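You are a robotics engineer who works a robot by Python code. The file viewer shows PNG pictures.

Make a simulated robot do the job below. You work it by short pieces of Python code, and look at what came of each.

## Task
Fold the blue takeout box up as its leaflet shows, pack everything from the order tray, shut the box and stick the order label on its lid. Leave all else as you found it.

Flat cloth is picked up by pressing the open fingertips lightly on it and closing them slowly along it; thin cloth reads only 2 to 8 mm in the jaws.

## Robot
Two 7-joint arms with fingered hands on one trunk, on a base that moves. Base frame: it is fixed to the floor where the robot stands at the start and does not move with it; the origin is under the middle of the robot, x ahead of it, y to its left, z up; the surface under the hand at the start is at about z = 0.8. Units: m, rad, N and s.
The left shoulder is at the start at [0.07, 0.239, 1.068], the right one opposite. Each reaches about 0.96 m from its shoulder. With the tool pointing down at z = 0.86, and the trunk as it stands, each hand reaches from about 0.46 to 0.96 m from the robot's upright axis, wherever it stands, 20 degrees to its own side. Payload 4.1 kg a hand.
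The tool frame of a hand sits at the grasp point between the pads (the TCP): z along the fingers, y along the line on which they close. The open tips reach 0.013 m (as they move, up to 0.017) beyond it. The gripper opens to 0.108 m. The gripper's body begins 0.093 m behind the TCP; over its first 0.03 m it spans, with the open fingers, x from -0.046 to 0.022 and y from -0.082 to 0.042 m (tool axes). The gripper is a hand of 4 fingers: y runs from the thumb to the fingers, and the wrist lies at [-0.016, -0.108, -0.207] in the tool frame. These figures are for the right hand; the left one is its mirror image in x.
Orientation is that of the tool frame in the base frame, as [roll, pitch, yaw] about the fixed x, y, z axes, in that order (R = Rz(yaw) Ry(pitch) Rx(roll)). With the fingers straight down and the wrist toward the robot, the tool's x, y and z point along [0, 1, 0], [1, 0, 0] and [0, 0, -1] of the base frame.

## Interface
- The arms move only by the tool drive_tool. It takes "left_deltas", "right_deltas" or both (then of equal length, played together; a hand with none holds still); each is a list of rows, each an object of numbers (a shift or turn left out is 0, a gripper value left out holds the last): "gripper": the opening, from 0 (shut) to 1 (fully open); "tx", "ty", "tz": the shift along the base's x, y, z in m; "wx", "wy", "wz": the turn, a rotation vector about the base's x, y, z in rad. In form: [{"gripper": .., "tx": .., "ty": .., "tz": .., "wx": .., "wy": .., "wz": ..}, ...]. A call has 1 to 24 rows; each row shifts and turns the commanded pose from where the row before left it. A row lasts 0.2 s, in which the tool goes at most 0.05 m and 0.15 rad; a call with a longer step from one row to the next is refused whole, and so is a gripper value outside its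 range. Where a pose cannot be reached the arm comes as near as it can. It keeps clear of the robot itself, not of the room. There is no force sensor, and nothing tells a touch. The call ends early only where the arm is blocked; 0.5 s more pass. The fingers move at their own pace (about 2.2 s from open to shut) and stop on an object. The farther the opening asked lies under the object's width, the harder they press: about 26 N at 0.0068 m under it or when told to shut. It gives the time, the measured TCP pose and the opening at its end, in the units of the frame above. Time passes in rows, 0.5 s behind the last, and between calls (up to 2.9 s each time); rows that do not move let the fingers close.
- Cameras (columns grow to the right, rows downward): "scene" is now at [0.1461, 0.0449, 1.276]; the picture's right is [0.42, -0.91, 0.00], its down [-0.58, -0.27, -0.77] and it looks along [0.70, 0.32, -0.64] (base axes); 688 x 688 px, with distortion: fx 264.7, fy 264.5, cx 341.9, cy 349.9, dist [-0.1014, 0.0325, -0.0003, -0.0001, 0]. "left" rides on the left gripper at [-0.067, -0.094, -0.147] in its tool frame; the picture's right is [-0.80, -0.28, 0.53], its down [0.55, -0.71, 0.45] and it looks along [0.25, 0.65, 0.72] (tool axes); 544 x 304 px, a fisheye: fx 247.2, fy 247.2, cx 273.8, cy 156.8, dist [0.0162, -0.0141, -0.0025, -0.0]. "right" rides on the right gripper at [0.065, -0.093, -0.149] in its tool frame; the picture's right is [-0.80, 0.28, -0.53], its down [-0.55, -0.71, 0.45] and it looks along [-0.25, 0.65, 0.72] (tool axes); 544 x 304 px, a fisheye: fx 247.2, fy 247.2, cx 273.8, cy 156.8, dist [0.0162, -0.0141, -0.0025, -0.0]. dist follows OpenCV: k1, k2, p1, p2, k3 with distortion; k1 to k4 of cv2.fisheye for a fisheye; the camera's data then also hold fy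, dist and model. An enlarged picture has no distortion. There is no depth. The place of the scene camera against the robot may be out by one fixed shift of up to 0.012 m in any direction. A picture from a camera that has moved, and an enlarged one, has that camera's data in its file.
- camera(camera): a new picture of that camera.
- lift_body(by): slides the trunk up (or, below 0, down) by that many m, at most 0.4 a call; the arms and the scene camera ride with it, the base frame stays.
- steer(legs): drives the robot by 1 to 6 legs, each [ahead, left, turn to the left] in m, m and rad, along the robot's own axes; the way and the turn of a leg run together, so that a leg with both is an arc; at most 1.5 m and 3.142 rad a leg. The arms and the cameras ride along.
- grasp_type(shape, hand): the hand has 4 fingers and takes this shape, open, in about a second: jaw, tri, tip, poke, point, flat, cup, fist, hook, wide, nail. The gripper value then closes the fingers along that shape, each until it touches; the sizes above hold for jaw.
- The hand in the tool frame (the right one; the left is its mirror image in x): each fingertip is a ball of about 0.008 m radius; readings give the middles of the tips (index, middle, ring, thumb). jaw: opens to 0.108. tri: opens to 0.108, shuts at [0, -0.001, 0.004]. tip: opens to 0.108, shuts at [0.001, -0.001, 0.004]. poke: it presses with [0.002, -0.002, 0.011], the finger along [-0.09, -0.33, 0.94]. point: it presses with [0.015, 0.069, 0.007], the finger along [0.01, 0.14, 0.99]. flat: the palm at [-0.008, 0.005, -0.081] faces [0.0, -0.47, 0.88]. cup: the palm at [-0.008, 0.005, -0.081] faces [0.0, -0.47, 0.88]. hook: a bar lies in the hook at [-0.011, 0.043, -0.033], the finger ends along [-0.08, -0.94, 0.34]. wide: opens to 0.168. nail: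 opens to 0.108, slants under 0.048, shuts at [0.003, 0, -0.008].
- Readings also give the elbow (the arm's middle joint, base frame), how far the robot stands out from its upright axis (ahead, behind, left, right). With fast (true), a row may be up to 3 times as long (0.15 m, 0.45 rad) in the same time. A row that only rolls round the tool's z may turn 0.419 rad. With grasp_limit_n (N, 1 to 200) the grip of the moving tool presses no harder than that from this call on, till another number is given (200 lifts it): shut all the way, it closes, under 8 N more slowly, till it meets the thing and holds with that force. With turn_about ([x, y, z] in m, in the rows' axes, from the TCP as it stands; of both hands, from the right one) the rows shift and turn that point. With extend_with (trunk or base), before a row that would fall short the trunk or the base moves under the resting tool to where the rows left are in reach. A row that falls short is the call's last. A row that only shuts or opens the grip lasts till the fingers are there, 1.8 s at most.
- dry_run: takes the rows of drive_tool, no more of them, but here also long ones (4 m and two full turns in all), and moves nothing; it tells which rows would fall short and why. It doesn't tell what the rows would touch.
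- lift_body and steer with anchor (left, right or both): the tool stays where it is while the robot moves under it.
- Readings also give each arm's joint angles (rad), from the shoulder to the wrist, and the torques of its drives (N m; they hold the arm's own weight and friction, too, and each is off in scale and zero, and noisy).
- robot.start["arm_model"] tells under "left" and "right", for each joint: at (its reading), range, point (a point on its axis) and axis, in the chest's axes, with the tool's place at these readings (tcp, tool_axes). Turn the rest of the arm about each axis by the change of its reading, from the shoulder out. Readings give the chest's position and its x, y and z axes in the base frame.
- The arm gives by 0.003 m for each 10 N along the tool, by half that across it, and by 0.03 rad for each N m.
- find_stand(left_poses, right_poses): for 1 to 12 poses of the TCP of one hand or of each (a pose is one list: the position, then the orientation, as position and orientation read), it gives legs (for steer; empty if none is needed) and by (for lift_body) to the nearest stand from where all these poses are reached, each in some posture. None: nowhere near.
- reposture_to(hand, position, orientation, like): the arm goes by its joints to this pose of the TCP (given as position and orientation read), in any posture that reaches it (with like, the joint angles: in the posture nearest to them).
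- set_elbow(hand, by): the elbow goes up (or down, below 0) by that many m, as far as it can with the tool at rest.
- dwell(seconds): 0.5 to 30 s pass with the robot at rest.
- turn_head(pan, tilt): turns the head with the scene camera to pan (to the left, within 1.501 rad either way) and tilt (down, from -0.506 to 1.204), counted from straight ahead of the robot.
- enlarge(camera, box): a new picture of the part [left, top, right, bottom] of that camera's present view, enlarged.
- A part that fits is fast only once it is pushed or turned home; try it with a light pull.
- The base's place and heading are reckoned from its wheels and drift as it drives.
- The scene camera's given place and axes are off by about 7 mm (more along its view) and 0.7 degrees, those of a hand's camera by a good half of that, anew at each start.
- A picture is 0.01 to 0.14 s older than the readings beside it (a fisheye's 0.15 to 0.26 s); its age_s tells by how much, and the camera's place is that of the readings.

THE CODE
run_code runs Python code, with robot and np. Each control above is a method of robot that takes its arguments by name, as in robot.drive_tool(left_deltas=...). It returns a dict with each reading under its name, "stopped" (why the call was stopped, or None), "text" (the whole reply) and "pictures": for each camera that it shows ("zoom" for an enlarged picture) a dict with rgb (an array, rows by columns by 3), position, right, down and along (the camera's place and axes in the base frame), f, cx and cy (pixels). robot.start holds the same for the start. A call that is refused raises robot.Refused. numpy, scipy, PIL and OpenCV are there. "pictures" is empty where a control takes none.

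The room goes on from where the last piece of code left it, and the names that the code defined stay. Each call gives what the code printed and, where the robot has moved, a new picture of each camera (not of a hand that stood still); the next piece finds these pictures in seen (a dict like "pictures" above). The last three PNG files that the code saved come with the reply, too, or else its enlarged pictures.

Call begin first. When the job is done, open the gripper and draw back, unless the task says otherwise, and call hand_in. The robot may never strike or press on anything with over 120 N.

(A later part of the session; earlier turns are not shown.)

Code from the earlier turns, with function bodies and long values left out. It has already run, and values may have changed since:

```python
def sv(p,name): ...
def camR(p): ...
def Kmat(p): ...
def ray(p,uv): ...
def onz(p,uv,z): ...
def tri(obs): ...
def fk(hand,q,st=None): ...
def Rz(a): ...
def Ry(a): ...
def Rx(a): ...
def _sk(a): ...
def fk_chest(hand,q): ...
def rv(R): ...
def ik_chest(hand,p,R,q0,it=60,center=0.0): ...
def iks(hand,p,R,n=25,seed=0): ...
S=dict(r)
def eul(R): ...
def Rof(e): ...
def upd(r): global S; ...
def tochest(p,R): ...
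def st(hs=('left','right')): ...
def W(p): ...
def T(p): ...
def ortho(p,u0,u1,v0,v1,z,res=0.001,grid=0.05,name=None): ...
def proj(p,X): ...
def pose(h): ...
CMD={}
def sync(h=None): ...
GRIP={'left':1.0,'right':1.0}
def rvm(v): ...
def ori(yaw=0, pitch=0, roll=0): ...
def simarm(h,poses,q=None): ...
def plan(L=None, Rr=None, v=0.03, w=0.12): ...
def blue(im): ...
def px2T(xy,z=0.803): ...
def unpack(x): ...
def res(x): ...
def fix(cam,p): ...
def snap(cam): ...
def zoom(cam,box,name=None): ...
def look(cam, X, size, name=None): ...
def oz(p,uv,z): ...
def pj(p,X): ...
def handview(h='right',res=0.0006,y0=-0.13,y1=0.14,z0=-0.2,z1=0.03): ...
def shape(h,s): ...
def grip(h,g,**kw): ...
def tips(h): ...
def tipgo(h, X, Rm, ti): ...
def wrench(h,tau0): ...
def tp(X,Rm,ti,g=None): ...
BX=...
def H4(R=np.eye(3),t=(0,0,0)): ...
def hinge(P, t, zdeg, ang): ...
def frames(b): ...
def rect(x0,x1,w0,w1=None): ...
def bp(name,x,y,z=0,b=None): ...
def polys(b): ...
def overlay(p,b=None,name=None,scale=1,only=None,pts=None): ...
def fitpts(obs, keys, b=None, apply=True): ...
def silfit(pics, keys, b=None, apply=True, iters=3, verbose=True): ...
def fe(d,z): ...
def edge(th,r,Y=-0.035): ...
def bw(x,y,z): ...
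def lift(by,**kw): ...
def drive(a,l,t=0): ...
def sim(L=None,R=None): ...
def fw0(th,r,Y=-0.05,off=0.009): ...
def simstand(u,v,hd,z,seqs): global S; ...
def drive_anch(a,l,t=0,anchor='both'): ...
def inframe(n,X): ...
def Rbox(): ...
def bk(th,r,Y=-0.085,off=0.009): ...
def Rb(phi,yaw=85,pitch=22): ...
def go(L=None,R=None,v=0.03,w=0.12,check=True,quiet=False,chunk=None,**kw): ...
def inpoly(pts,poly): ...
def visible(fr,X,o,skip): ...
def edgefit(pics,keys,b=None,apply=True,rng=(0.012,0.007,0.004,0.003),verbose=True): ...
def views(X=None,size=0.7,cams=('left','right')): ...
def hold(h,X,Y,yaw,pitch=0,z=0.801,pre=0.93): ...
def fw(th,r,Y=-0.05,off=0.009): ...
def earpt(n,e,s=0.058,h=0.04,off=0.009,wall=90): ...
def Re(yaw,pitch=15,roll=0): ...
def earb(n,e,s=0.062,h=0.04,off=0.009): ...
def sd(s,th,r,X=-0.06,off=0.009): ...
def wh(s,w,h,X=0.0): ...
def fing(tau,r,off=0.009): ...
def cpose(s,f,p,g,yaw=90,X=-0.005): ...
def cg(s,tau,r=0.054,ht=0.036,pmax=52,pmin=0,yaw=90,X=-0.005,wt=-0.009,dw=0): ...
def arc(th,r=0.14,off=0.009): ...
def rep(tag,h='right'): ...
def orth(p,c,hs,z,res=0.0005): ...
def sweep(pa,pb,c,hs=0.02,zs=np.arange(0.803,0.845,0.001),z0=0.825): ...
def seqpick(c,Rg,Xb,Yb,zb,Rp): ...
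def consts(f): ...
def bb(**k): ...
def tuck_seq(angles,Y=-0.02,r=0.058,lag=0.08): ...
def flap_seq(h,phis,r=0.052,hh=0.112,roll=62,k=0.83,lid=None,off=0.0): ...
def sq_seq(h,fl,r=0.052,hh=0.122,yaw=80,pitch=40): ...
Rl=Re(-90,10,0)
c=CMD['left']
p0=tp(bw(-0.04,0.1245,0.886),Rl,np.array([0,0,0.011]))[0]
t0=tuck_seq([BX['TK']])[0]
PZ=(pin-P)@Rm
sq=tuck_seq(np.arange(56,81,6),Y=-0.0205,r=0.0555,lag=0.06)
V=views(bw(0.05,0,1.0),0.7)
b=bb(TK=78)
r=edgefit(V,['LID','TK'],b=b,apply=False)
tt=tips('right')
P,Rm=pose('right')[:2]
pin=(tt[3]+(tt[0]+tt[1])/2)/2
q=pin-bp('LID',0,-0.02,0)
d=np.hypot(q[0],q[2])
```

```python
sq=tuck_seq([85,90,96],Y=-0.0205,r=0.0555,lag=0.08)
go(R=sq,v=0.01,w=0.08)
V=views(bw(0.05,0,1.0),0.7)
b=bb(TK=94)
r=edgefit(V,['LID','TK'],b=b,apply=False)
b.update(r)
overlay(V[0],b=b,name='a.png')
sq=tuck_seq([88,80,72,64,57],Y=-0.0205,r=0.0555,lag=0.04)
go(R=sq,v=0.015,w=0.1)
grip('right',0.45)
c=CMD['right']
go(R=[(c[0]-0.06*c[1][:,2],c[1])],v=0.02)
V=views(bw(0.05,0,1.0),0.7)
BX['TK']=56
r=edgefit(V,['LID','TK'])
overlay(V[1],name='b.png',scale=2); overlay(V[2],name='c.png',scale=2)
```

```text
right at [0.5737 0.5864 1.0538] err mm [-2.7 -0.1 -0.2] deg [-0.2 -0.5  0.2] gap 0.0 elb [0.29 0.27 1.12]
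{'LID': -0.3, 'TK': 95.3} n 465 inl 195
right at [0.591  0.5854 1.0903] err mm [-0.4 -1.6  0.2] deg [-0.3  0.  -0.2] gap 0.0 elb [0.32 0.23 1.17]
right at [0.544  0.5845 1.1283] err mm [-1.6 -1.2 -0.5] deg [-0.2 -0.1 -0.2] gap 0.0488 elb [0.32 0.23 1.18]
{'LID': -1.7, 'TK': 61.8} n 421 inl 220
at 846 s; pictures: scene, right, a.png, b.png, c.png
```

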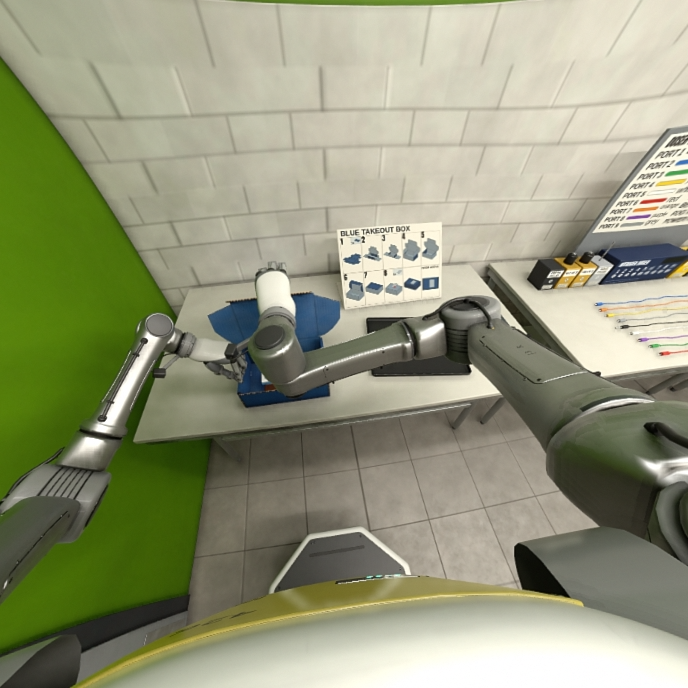

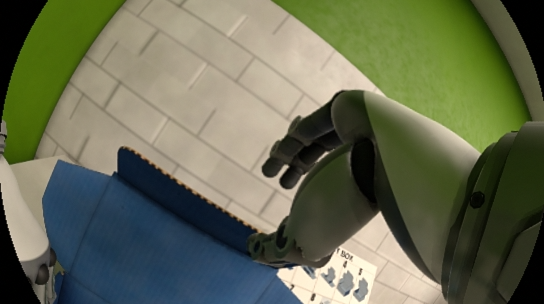

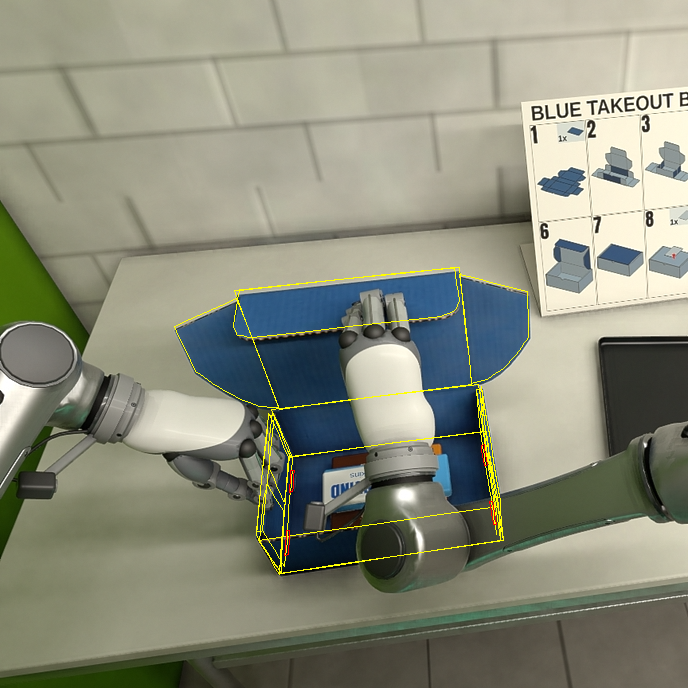

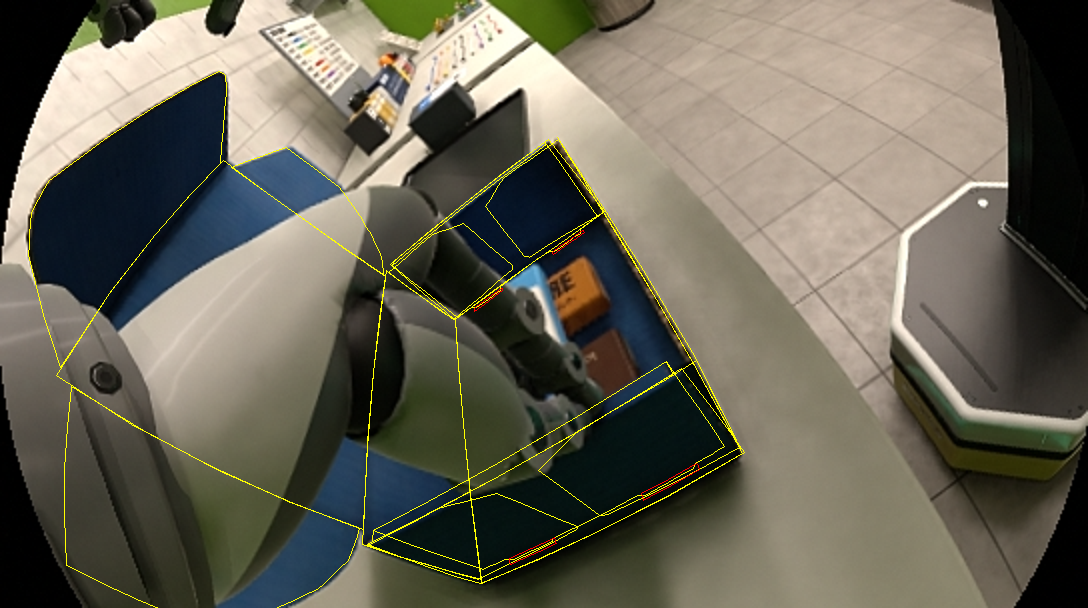

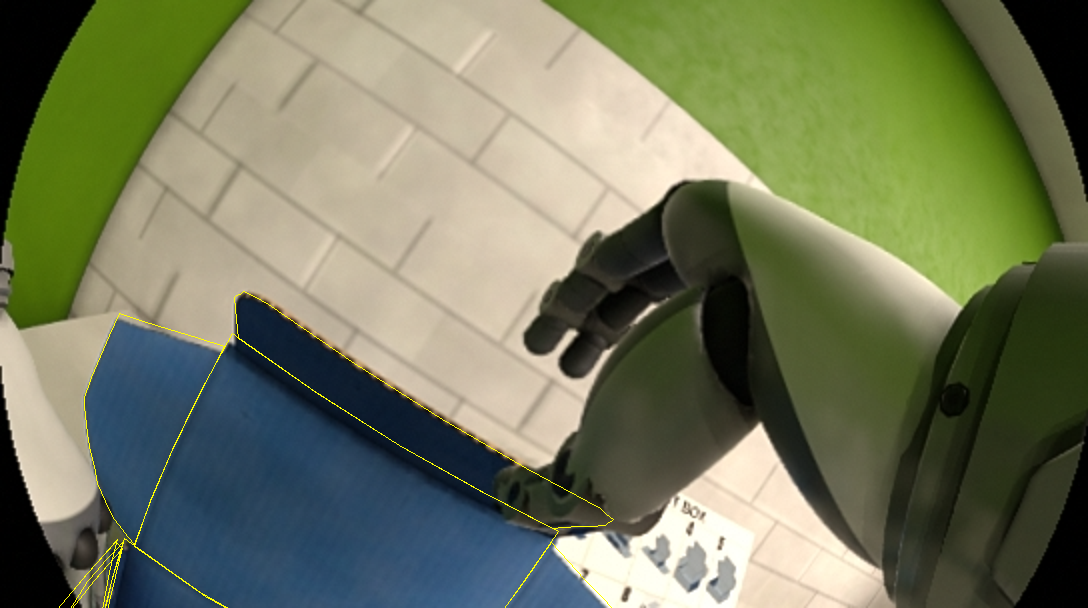

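```python
PZ=np.array([0,-0.003,0.0037])
fl=flap_seq('left',[0])[0]; fr=flap_seq('right',[5])[0]
preL=(fl[0]-0.055*fl[1][:,2],fl[1],0.4); preR=(fr[0]-0.055*fr[1][:,2],fr[1],0.4)
c=CMD['left']
go(L=[(c[0]+np.array([0,0,0.04]),Rl)],v=0.02)
go(L=[(np.array([0.50,0.82,1.0]),Re(-40,0,-30),0.4),(preL[0]+np.array([-0.03,0.015,0.0]),preL[1],0.4),preL],
   R=[(np.array([0.50,0.48,1.12]),Re(0,30,30),0.4),(preR[0]+np.array([-0.03,-0.015,0.02]),preR[1],0.4),preR])
V=views(bw(0.05,0,1.0),0.7)
r=edgefit(V,['u','v','yaw','LID','DL','DR','TK'],apply=False)
b=bb(**r)
overlay(V[0],b=b,name='a.png'); overlay(V[1],b=b,name='b.png',scale=2); overlay(V[2],b=b,name='c.png',scale=2)
```

```text
left at [0.4848 0.7317 0.9332] err mm [-0.4  0.6 -1.1] deg [-0.3  0.2  0.2] gap 0.0 elb [0.16 0.95 1.06]
left at [0.6337 0.8274 1.0228] err mm [ 1.5 -1.3  0.8] deg [ 0.1 -0.2  0.1] gap 0.0441 elb [0.19 0.94 1.07]
right at [0.6368 0.3894 1.0234] err mm [0.5 0.3 0.4] deg [-0.1 -0.3 -0.2] gap 0.0419 elb [0.25 0.03 1.25]
{'u': 0.5263, 'v': 0.6052, 'yaw': 1.4, 'LID': 0.5, 'DL': -0.5, 'DR': 6.2, 'TK': 54.3} n 601 inl 407
at 856 s; pictures: scene, right, left, a.png, b.png, c.png
```

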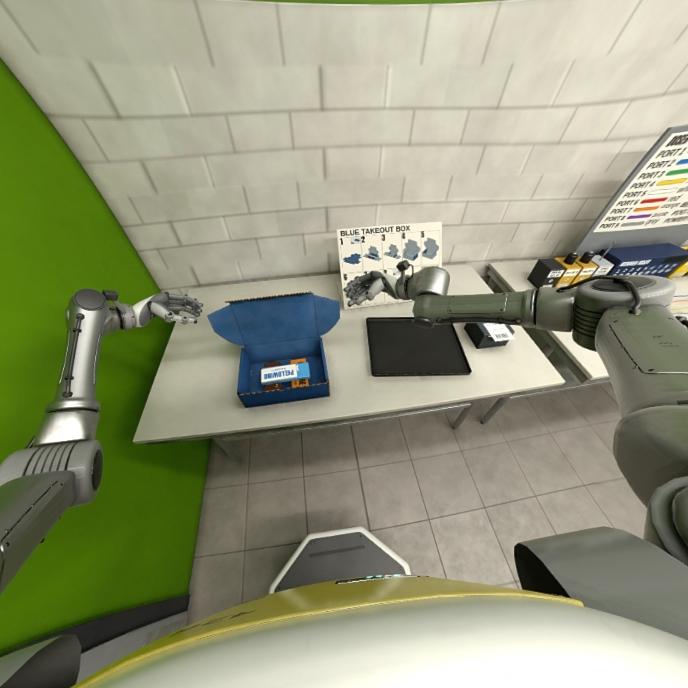

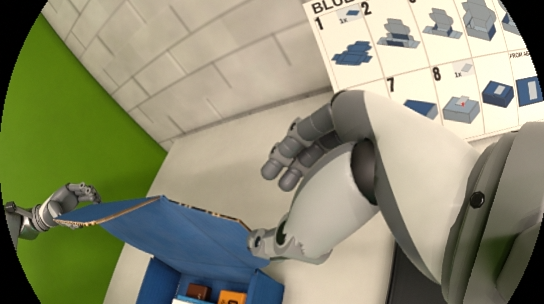

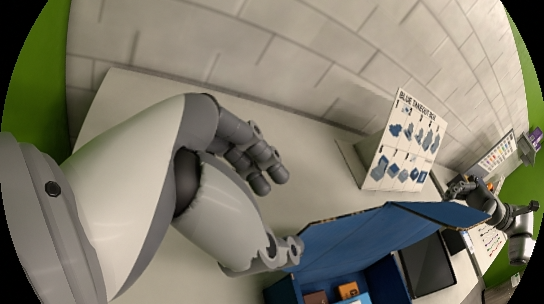

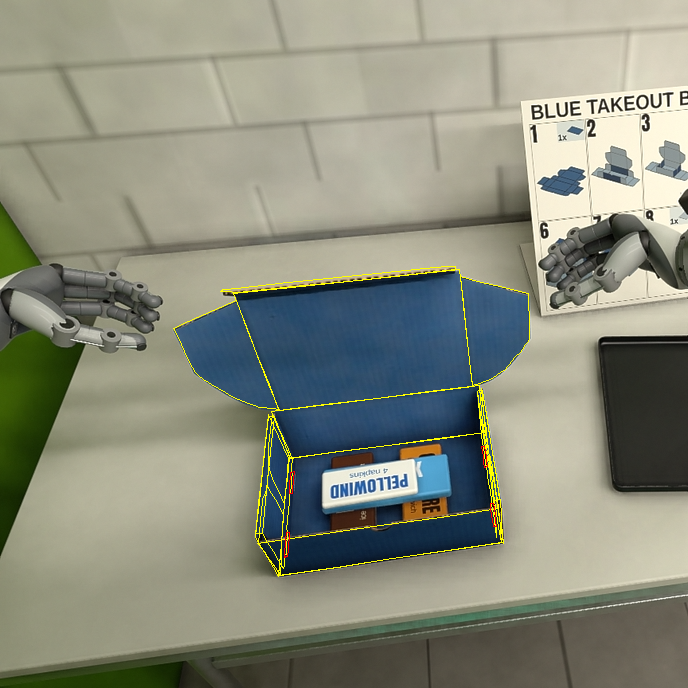

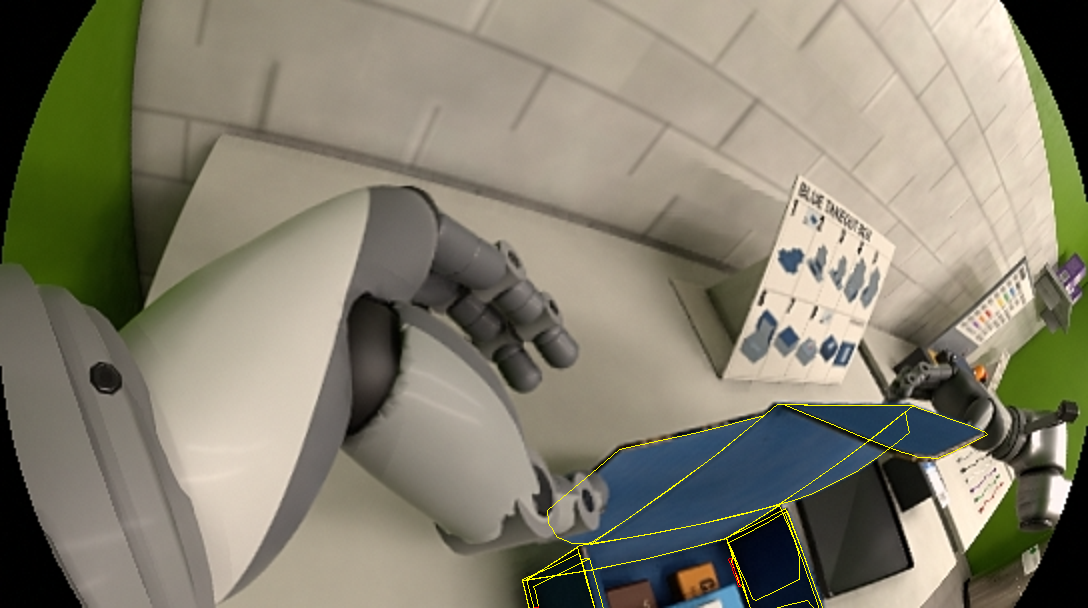

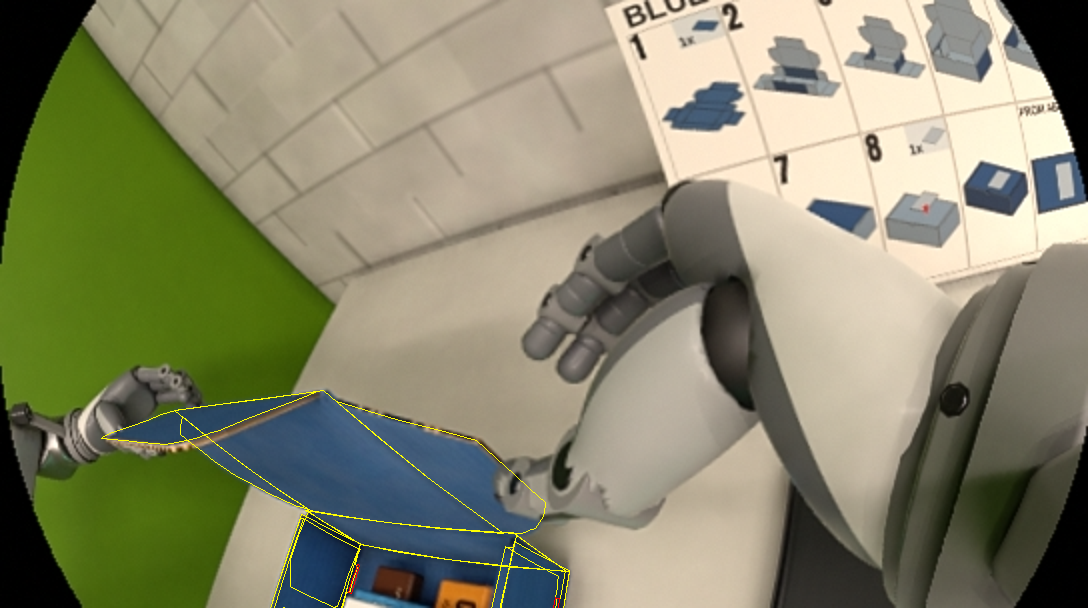

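```python
BX.update(r); BX['TK']=56
fl=flap_seq('left',[0],r=0.05)[0]; fr=flap_seq('right',[5],r=0.05)[0]
go(L=[(fl[0],fl[1])],R=[(fr[0],fr[1])],v=0.015)
print(inframe('DL',tips('left')).round(4),inframe('DR',tips('right')).round(4))
upd(robot.drive_tool(left_deltas=[{'gripper':0.0}]*3,right_deltas=[{'gripper':0.0}]*3,grasp_limit_n=15))
GRIP['left']=0.0; GRIP['right']=0.0
upd(robot.dwell(seconds=0.5))
print(inframe('DL',tips('left')).round(4),inframe('DR',tips('right')).round(4))
V=views(bw(0.05,0,1.0),0.7)
r=edgefit(V,['u','v','yaw','LID','DL','DR'],apply=False)
b=bb(**r)
overlay(V[0],b=b,name='a.png'); overlay(V[1],b=b,name='b.png',scale=2); overlay(V[2],b=b,name='c.png',scale=2)
```

```text
left at [0.6244 0.7761 0.9985] err mm [-0.2 -0.8  1.6] deg [-0.1 -0.4  0.1] gap 0.0441 elb [0.17 0.91 1.04]
right at [0.629  0.4355 0.9969] err mm [ 0.8 -2.8 -0.3] deg [-0.2  0.2 -0.3] gap 0.0419 elb [0.24 0.06 1.18]
[[ 0.0448 -0.1221 -0.0316]
 [ 0.0534 -0.1048 -0.0308]
 [ 0.0648 -0.0902 -0.032 ]
 [ 0.0502 -0.1125  0.0271]] [[ 0.0467  0.1196 -0.0339]
 [ 0.0548  0.1019 -0.0341]
 [ 0.069   0.0885 -0.0352]
 [ 0.0547  0.1103  0.0248]]
[[ 0.0433 -0.1209 -0.0065]
 [ 0.0529 -0.1041 -0.0082]
 [ 0.0648 -0.0913 -0.0075]
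 [ 0.0474 -0.1143  0.0063]] [[ 0.0485  0.1187 -0.0099]
 [ 0.0554  0.1033 -0.0106]
 [ 0.0674  0.0886 -0.0096]
 [ 0.0527  0.1127  0.005 ]]
{'u': 0.5265, 'v': 0.6046, 'yaw': 1.7, 'LID': 0.6, 'DL': -0.4, 'DR': 6.3} n 477 inl 283
at 862 s; pictures: scene, right, left, a.png, b.png, c.png
```

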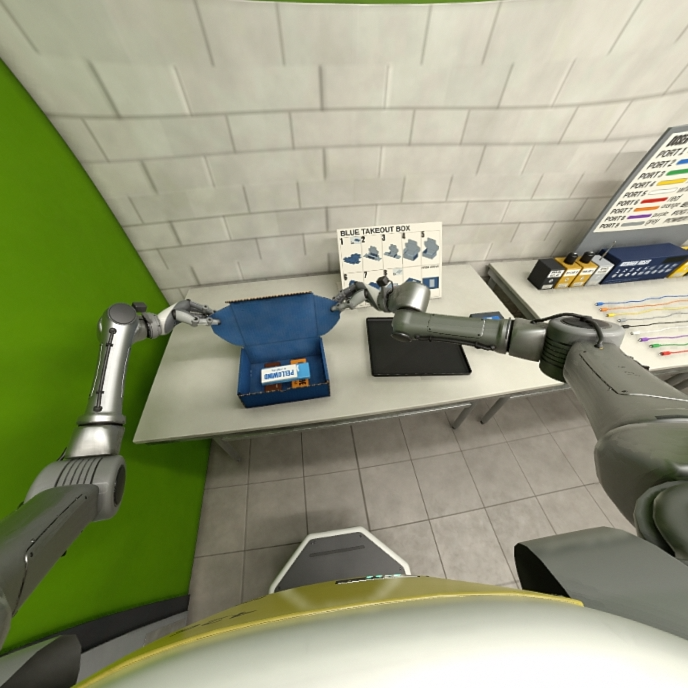

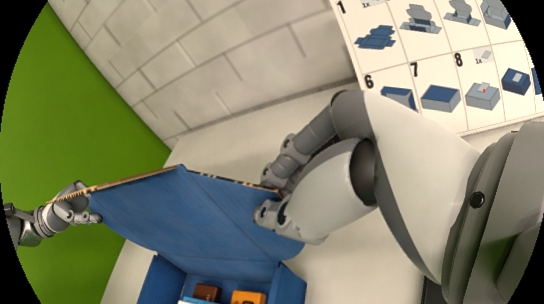

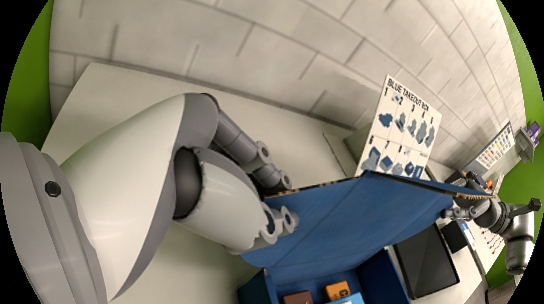

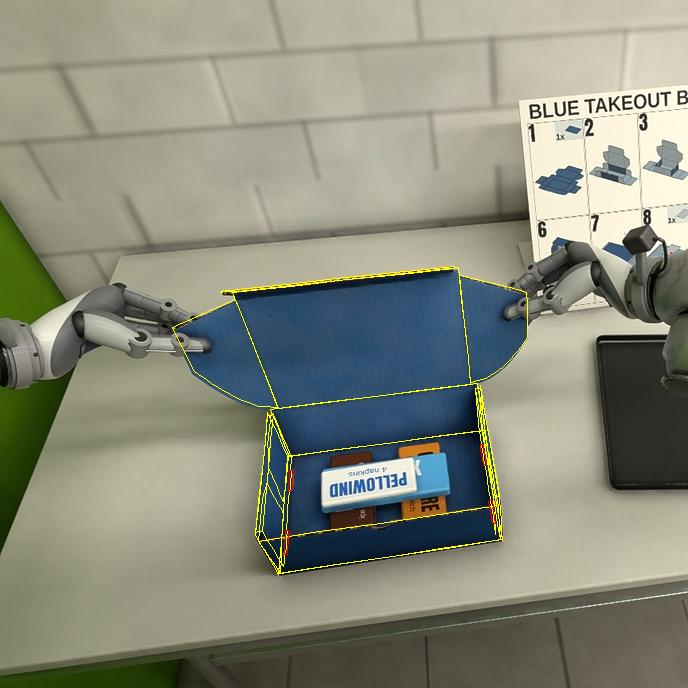

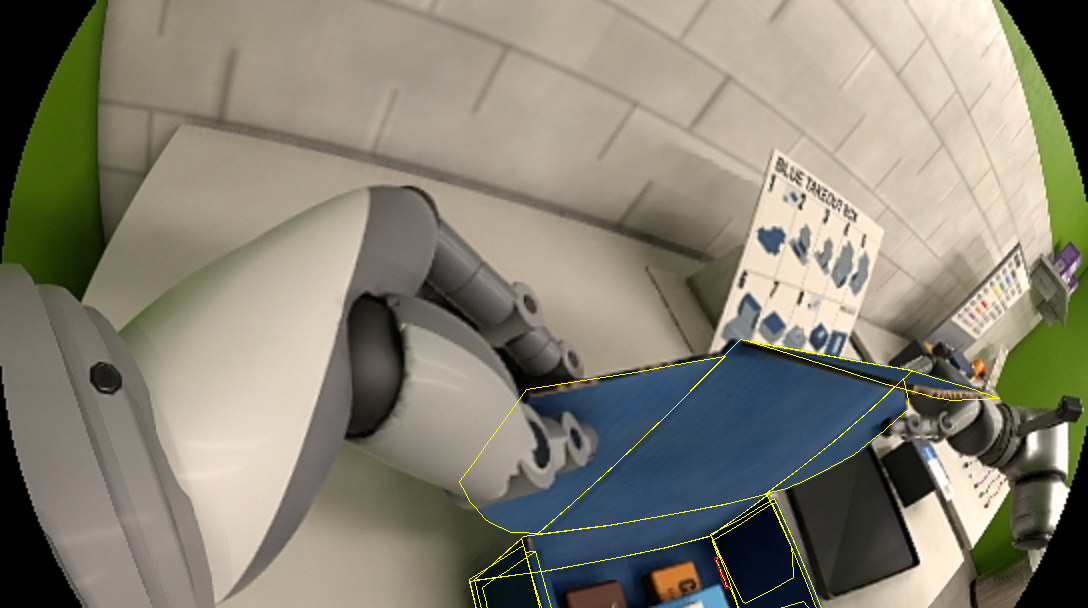

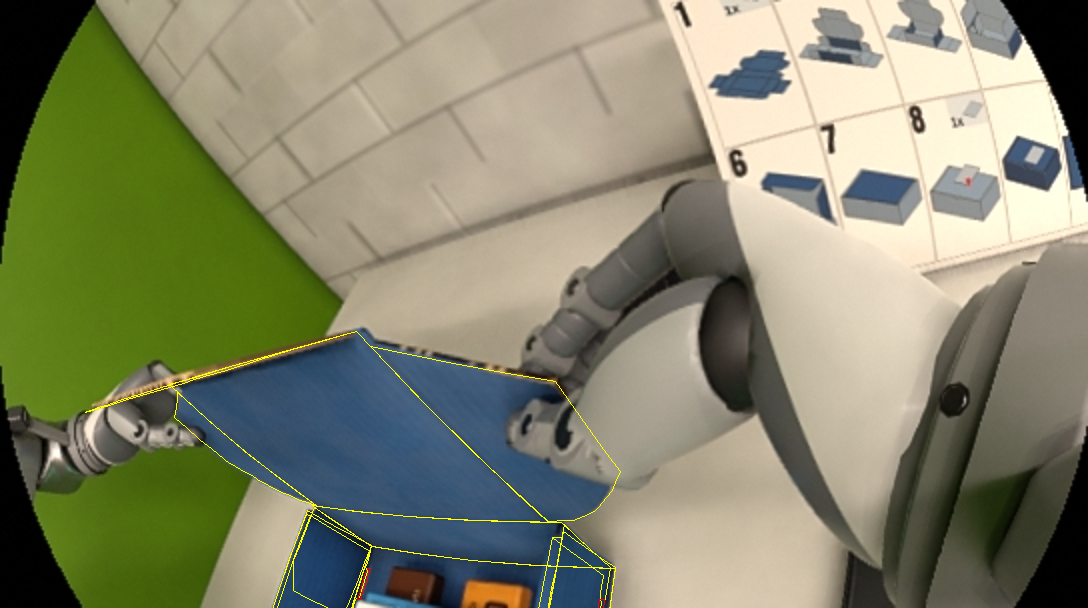

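```python
from scipy.spatial.transform import Rotation as Rot
BX.update(r)
FP={}
for h,n in (('left','DL'),('right','DR')):
    tt=tips(h); P,Rm=pose(h)[:2]; pin=(tt[3]+(tt[0]+tt[1])/2)/2
    FP[h]=dict(pin=pin,pt=(pin-P)@Rm,p=CMD[h][0].copy(),R=CMD[h][1].copy(),o=bp(n,0,0,0),ax=(bp('LID',1,0,0)-bp('LID',0,0,0))*(1 if h=='left' else -1),f0=BX[n])
def farc(h,phis,lagf=lambda f:0.0):
    F_=FP[h]; out=[]
    for f_ in phis:
        d=f_-F_['f0']
        Q=Rot.from_rotvec(F_['ax']*np.radians(d)).as_matrix()
        Qh=Rot.from_rotvec(F_['ax']*np.radians(d-lagf(f_))).as_matrix()
        pin=F_['o']+Q@(F_['pin']-F_['o']); Rn=Qh@F_['R']
        out.append((F_['p']+(pin-F_['pin'])-(Rn-F_['R'])@F_['pt'],Rn))
    return out
lagf=lambda f: max(0,(f-40)*0.33)
ph=[10,17,24,31,38,45]
go(L=farc('left',ph,lagf),R=farc('right',ph,lagf),v=0.01,w=0.08)
V=views(bw(0.05,0,1.0),0.7)
b=bb(DL=44,DR=44)
r=edgefit(V,['u','v','yaw','LID','DL','DR'],b=b,apply=False)
b.update(r)
overlay(V[0],b=b,name='a.png'); overlay(V[1],b=b,name='b.png',scale=2); overlay(V[2],b=b,name='c.png',scale=2)
```

```text
left at [0.5873 0.7653 1.0008] err mm [-0.2  1.6  1.1] deg [ 0.3 -0.2  0.1] gap 0.0 elb [0.07 0.8  0.96]
right at [0.5912 0.4471 1.0017] err mm [-2.6 -3.6  2. ] deg [-0.3  0.  -0.1] gap 0.0002 elb [0.15 0.15 1.01]
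{'u': 0.5165, 'v': 0.6019, 'yaw': 3.0, 'LID': -0.4, 'DL': 32.3, 'DR': 43.1} n 503 inl 336
at 866 s; pictures: scene, right, left, a.png, b.png, c.png
```

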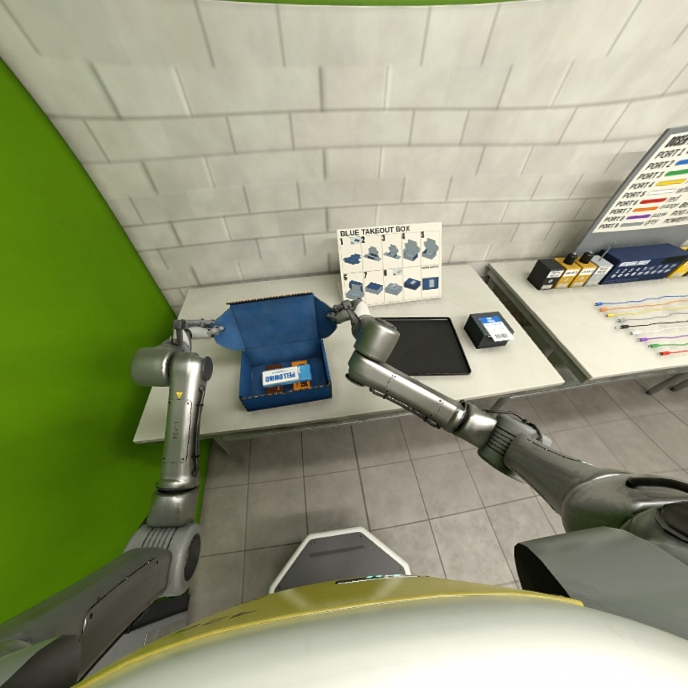

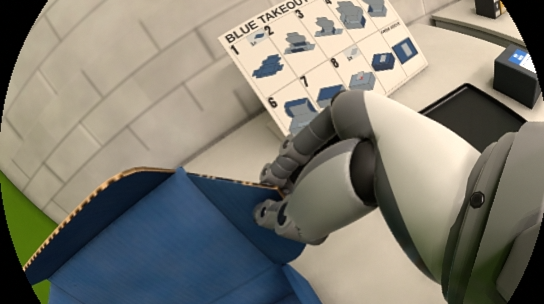

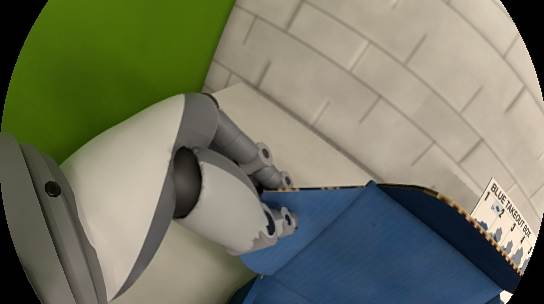

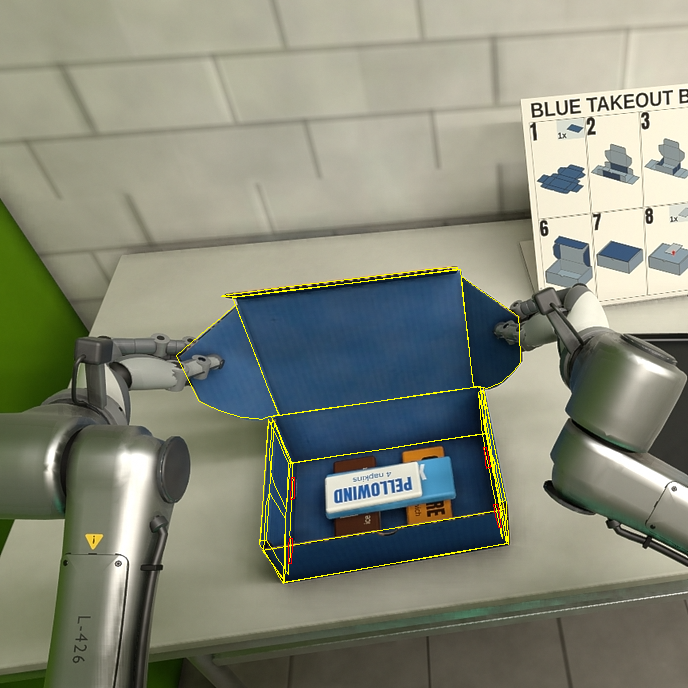

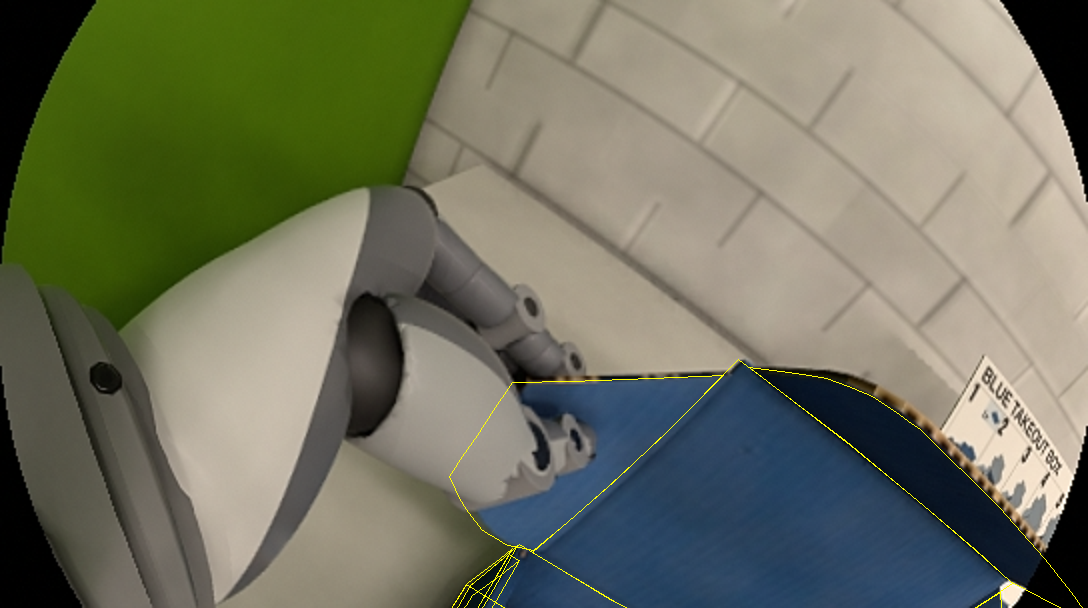

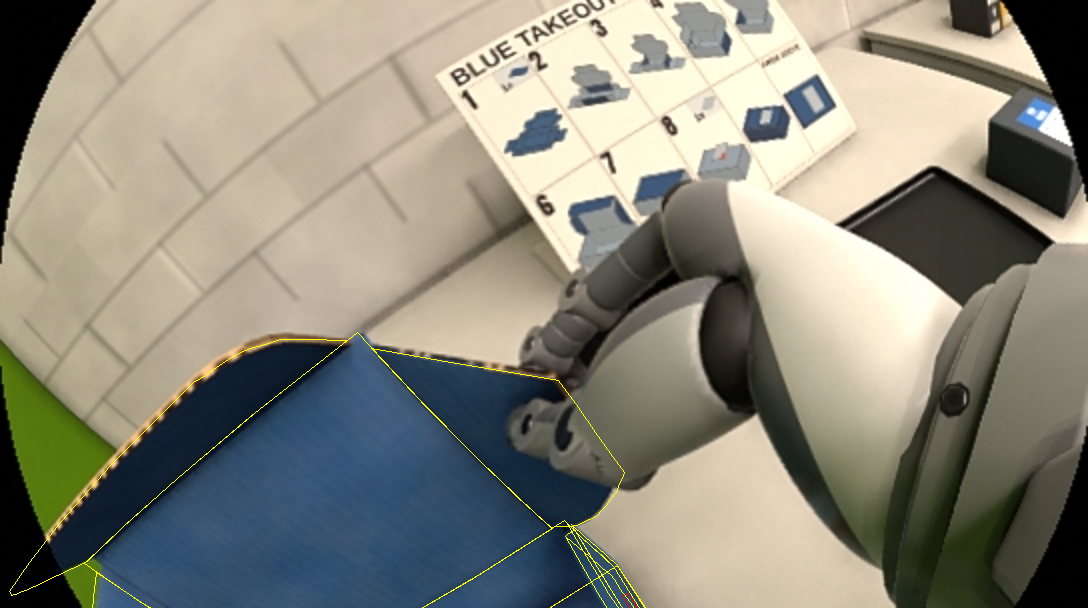

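```python
r2=edgefit(V,['u','v','yaw','LID','DL','DR','ry'],b=b,apply=False)
BX.update(r)
def rebase():
    for h,n in (('left','DL'),('right','DR')):
        tt=tips(h); P,Rm=pose(h)[:2]; pin=(tt[3]+(tt[0]+tt[1])/2)/2
        FP[h]=dict(pin=pin,pt=(pin-P)@Rm,p=CMD[h][0].copy(),R=CMD[h][1].copy(),o=bp(n,0,0,0),ax=(bp('LID',1,0,0)-bp('LID',0,0,0))*(1 if h=='left' else -1),f0=BX[n])
        print(h,inframe(n,pin).round(4))
rebase()
ts=np.linspace(0,1,7)[1:]
fL=BX['DL']; fR=BX['DR']
Ls=farc('left',fL+(76-fL)*ts,lambda f:(f-fL)*(1-19/(76-fL)))
Rs=farc('right',fR+(76-fR)*ts,lambda f:(f-fR)*(1-21/(76-fR)))
for s_ in (Ls,Rs): print('wrist',(s_[-1][0]+s_[-1][1]@np.array([0,-0.108,-0.207])).round(3))
go(L=Ls,R=Rs,v=0.008,w=0.08)
V=views(bw(0.05,0,1.0),0.7)
b=bb(DL=72,DR=72)
r=edgefit(V,['u','v','yaw','LID','DL','DR'],b=b,apply=False)
b.update(r)
overlay(V[0],b=b,name='a.png'); overlay(V[1],b=b,name='b.png',scale=2); overlay(V[2],b=b,name='c.png',scale=2)
```

```text
{'u': 0.5154, 'v': 0.6022, 'yaw': 2.9, 'LID': -0.1, 'DL': 33.0, 'DR': 42.9, 'ry': 1.1} n 516 inl 364
left [[ 0.0457 -0.1141 -0.0027]]
right [[ 0.0518  0.1141 -0.0013]]
wrist [0.363 0.718 1.115]
wrist [0.371 0.481 1.114]
left at [0.5656 0.7378 1.0021] err mm [-0.8  1.8  0.4] deg [ 0.3 -0.1  0.2] gap 0.0 elb [0.06 0.74 0.95]
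right at [0.575  0.4728 1.003 ] err mm [-0.8 -2.4  1.7] deg [-0.3  0.2 -0.5] gap 0.0009 elb [0.15 0.25 0.99]
{'u': 0.5155, 'v': 0.6023, 'yaw': 3.6, 'LID': -0.1, 'DL': 75.1, 'DR': 75.7} n 370 inl 244
at 868 s; pictures: scene, right, left, a.png, b.png, c.png
```

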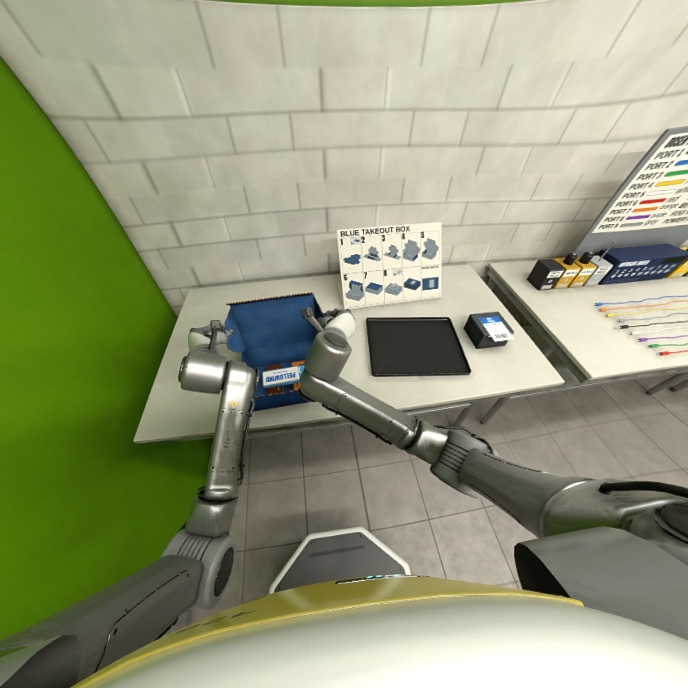

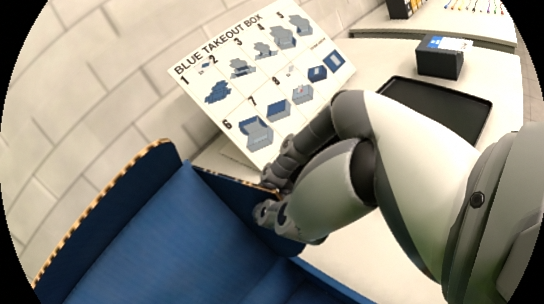

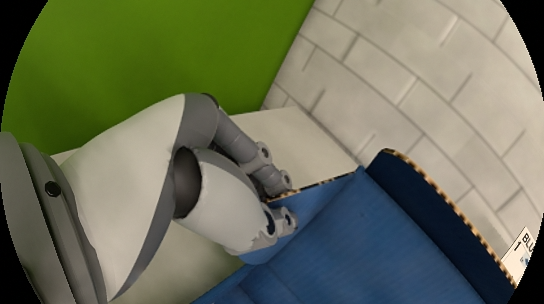

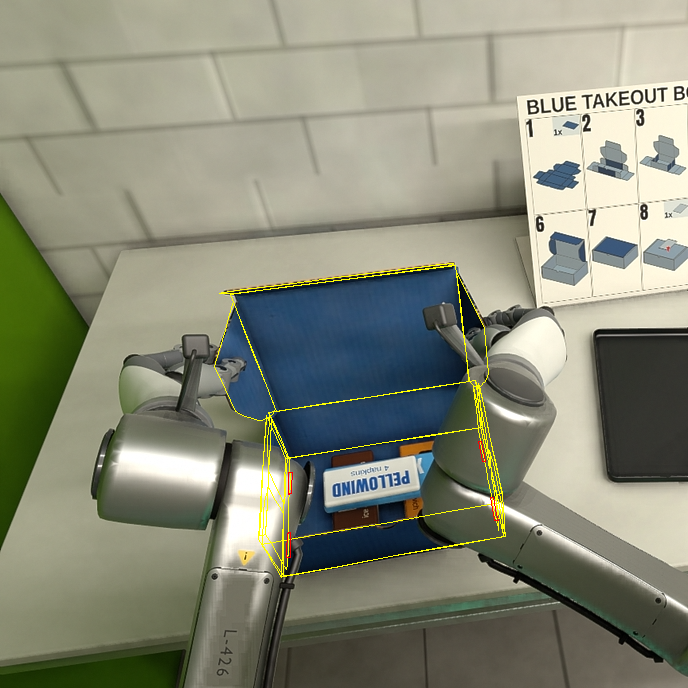

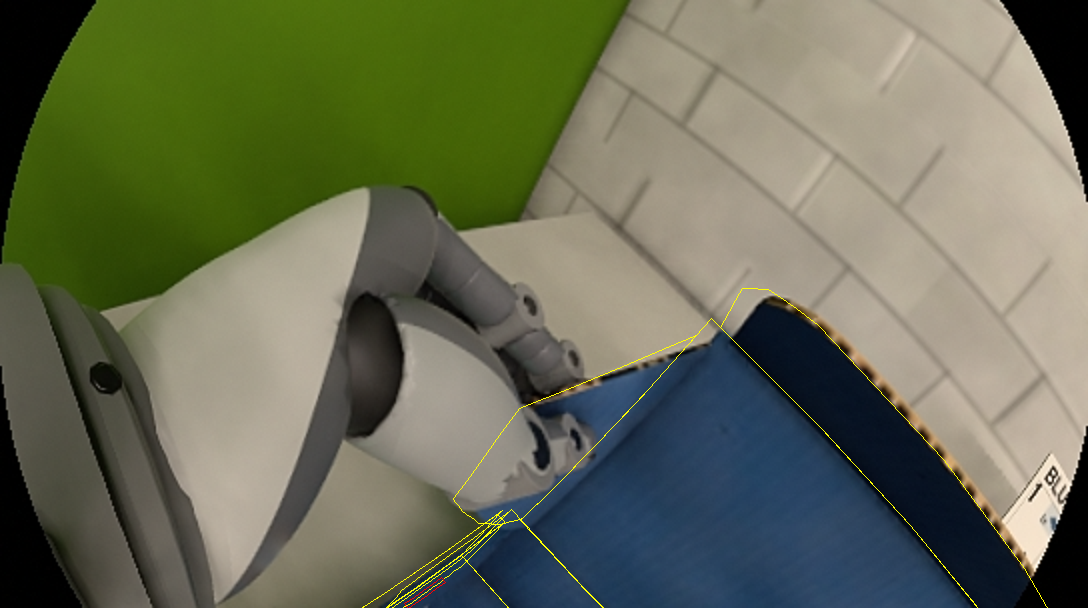

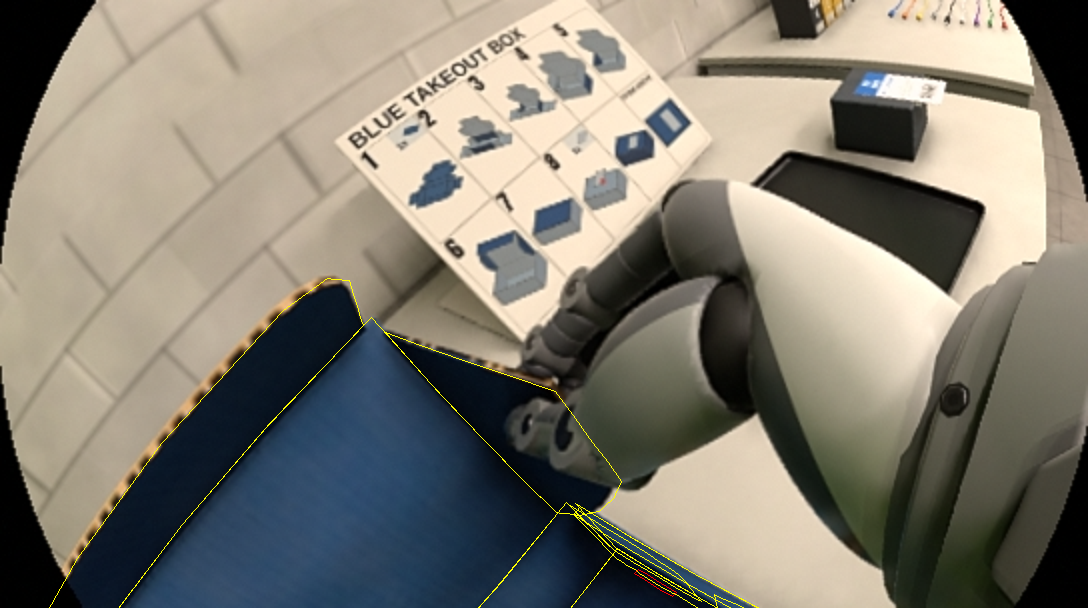

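```python
go(L=Ls[-2::-1]+farc('left',[fL+3],lambda f:(f-fL)*(1-19/(76-fL))),R=Rs[-2::-1]+farc('right',[fR-2],lambda f:0),v=0.01,w=0.1)
upd(robot.drive_tool(left_deltas=[{'gripper':0.45}]*3,right_deltas=[{'gripper':0.45}]*3,grasp_limit_n=200))
GRIP['left']=0.45; GRIP['right']=0.45
upd(robot.dwell(seconds=0.5))
cl=CMD['left']; cr=CMD['right']
go(L=[(cl[0]-0.07*cl[1][:,2],cl[1])],R=[(cr[0]-0.07*cr[1][:,2],cr[1])],v=0.02)
V=views(bw(0.05,0,1.0),0.7)
b=bb(DL=38,DR=40)
r=edgefit(V,['u','v','yaw','LID','DL','DR','TK'],b=b,apply=False)
b.update(r)
overlay(V[0],b=b,name='a.png'); overlay(V[1],b=b,name='b.png',scale=2); overlay(V[2],b=b,name='c.png',scale=2)
```

```text
left at [0.5853 0.7613 1.0012] err mm [-0.1 -1.1  1.4] deg [ 0.3 -0.1  0.3] gap 0.0 elb [0.07 0.87 0.97]
right at [0.5945 0.4487 1.    ] err mm [-0.9 -0.9  0.4] deg [-0.1 -0.2 -0.1] gap 0.0009 elb [0.15 0.15 1.01]
left at [0.5446 0.8045 1.037 ] err mm [ 1.4 -0.6  1.2] deg [0.2 0.1 0.1] gap 0.0494 elb [0.04 0.91 0.98]
right at [0.5602 0.3989 1.0334] err mm [ 0.2 -1.8 -1.8] deg [-0.  -0.1 -0.3] gap 0.0479 elb [0.12 0.1  1.02]
{'u': 0.5173, 'v': 0.6013, 'yaw': 2.9, 'LID': -0.8, 'DL': 38.6, 'DR': 43.0, 'TK': 55.6} n 503 inl 355
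at 874 s; pictures: scene, right, left, a.png, b.png, c.png
```

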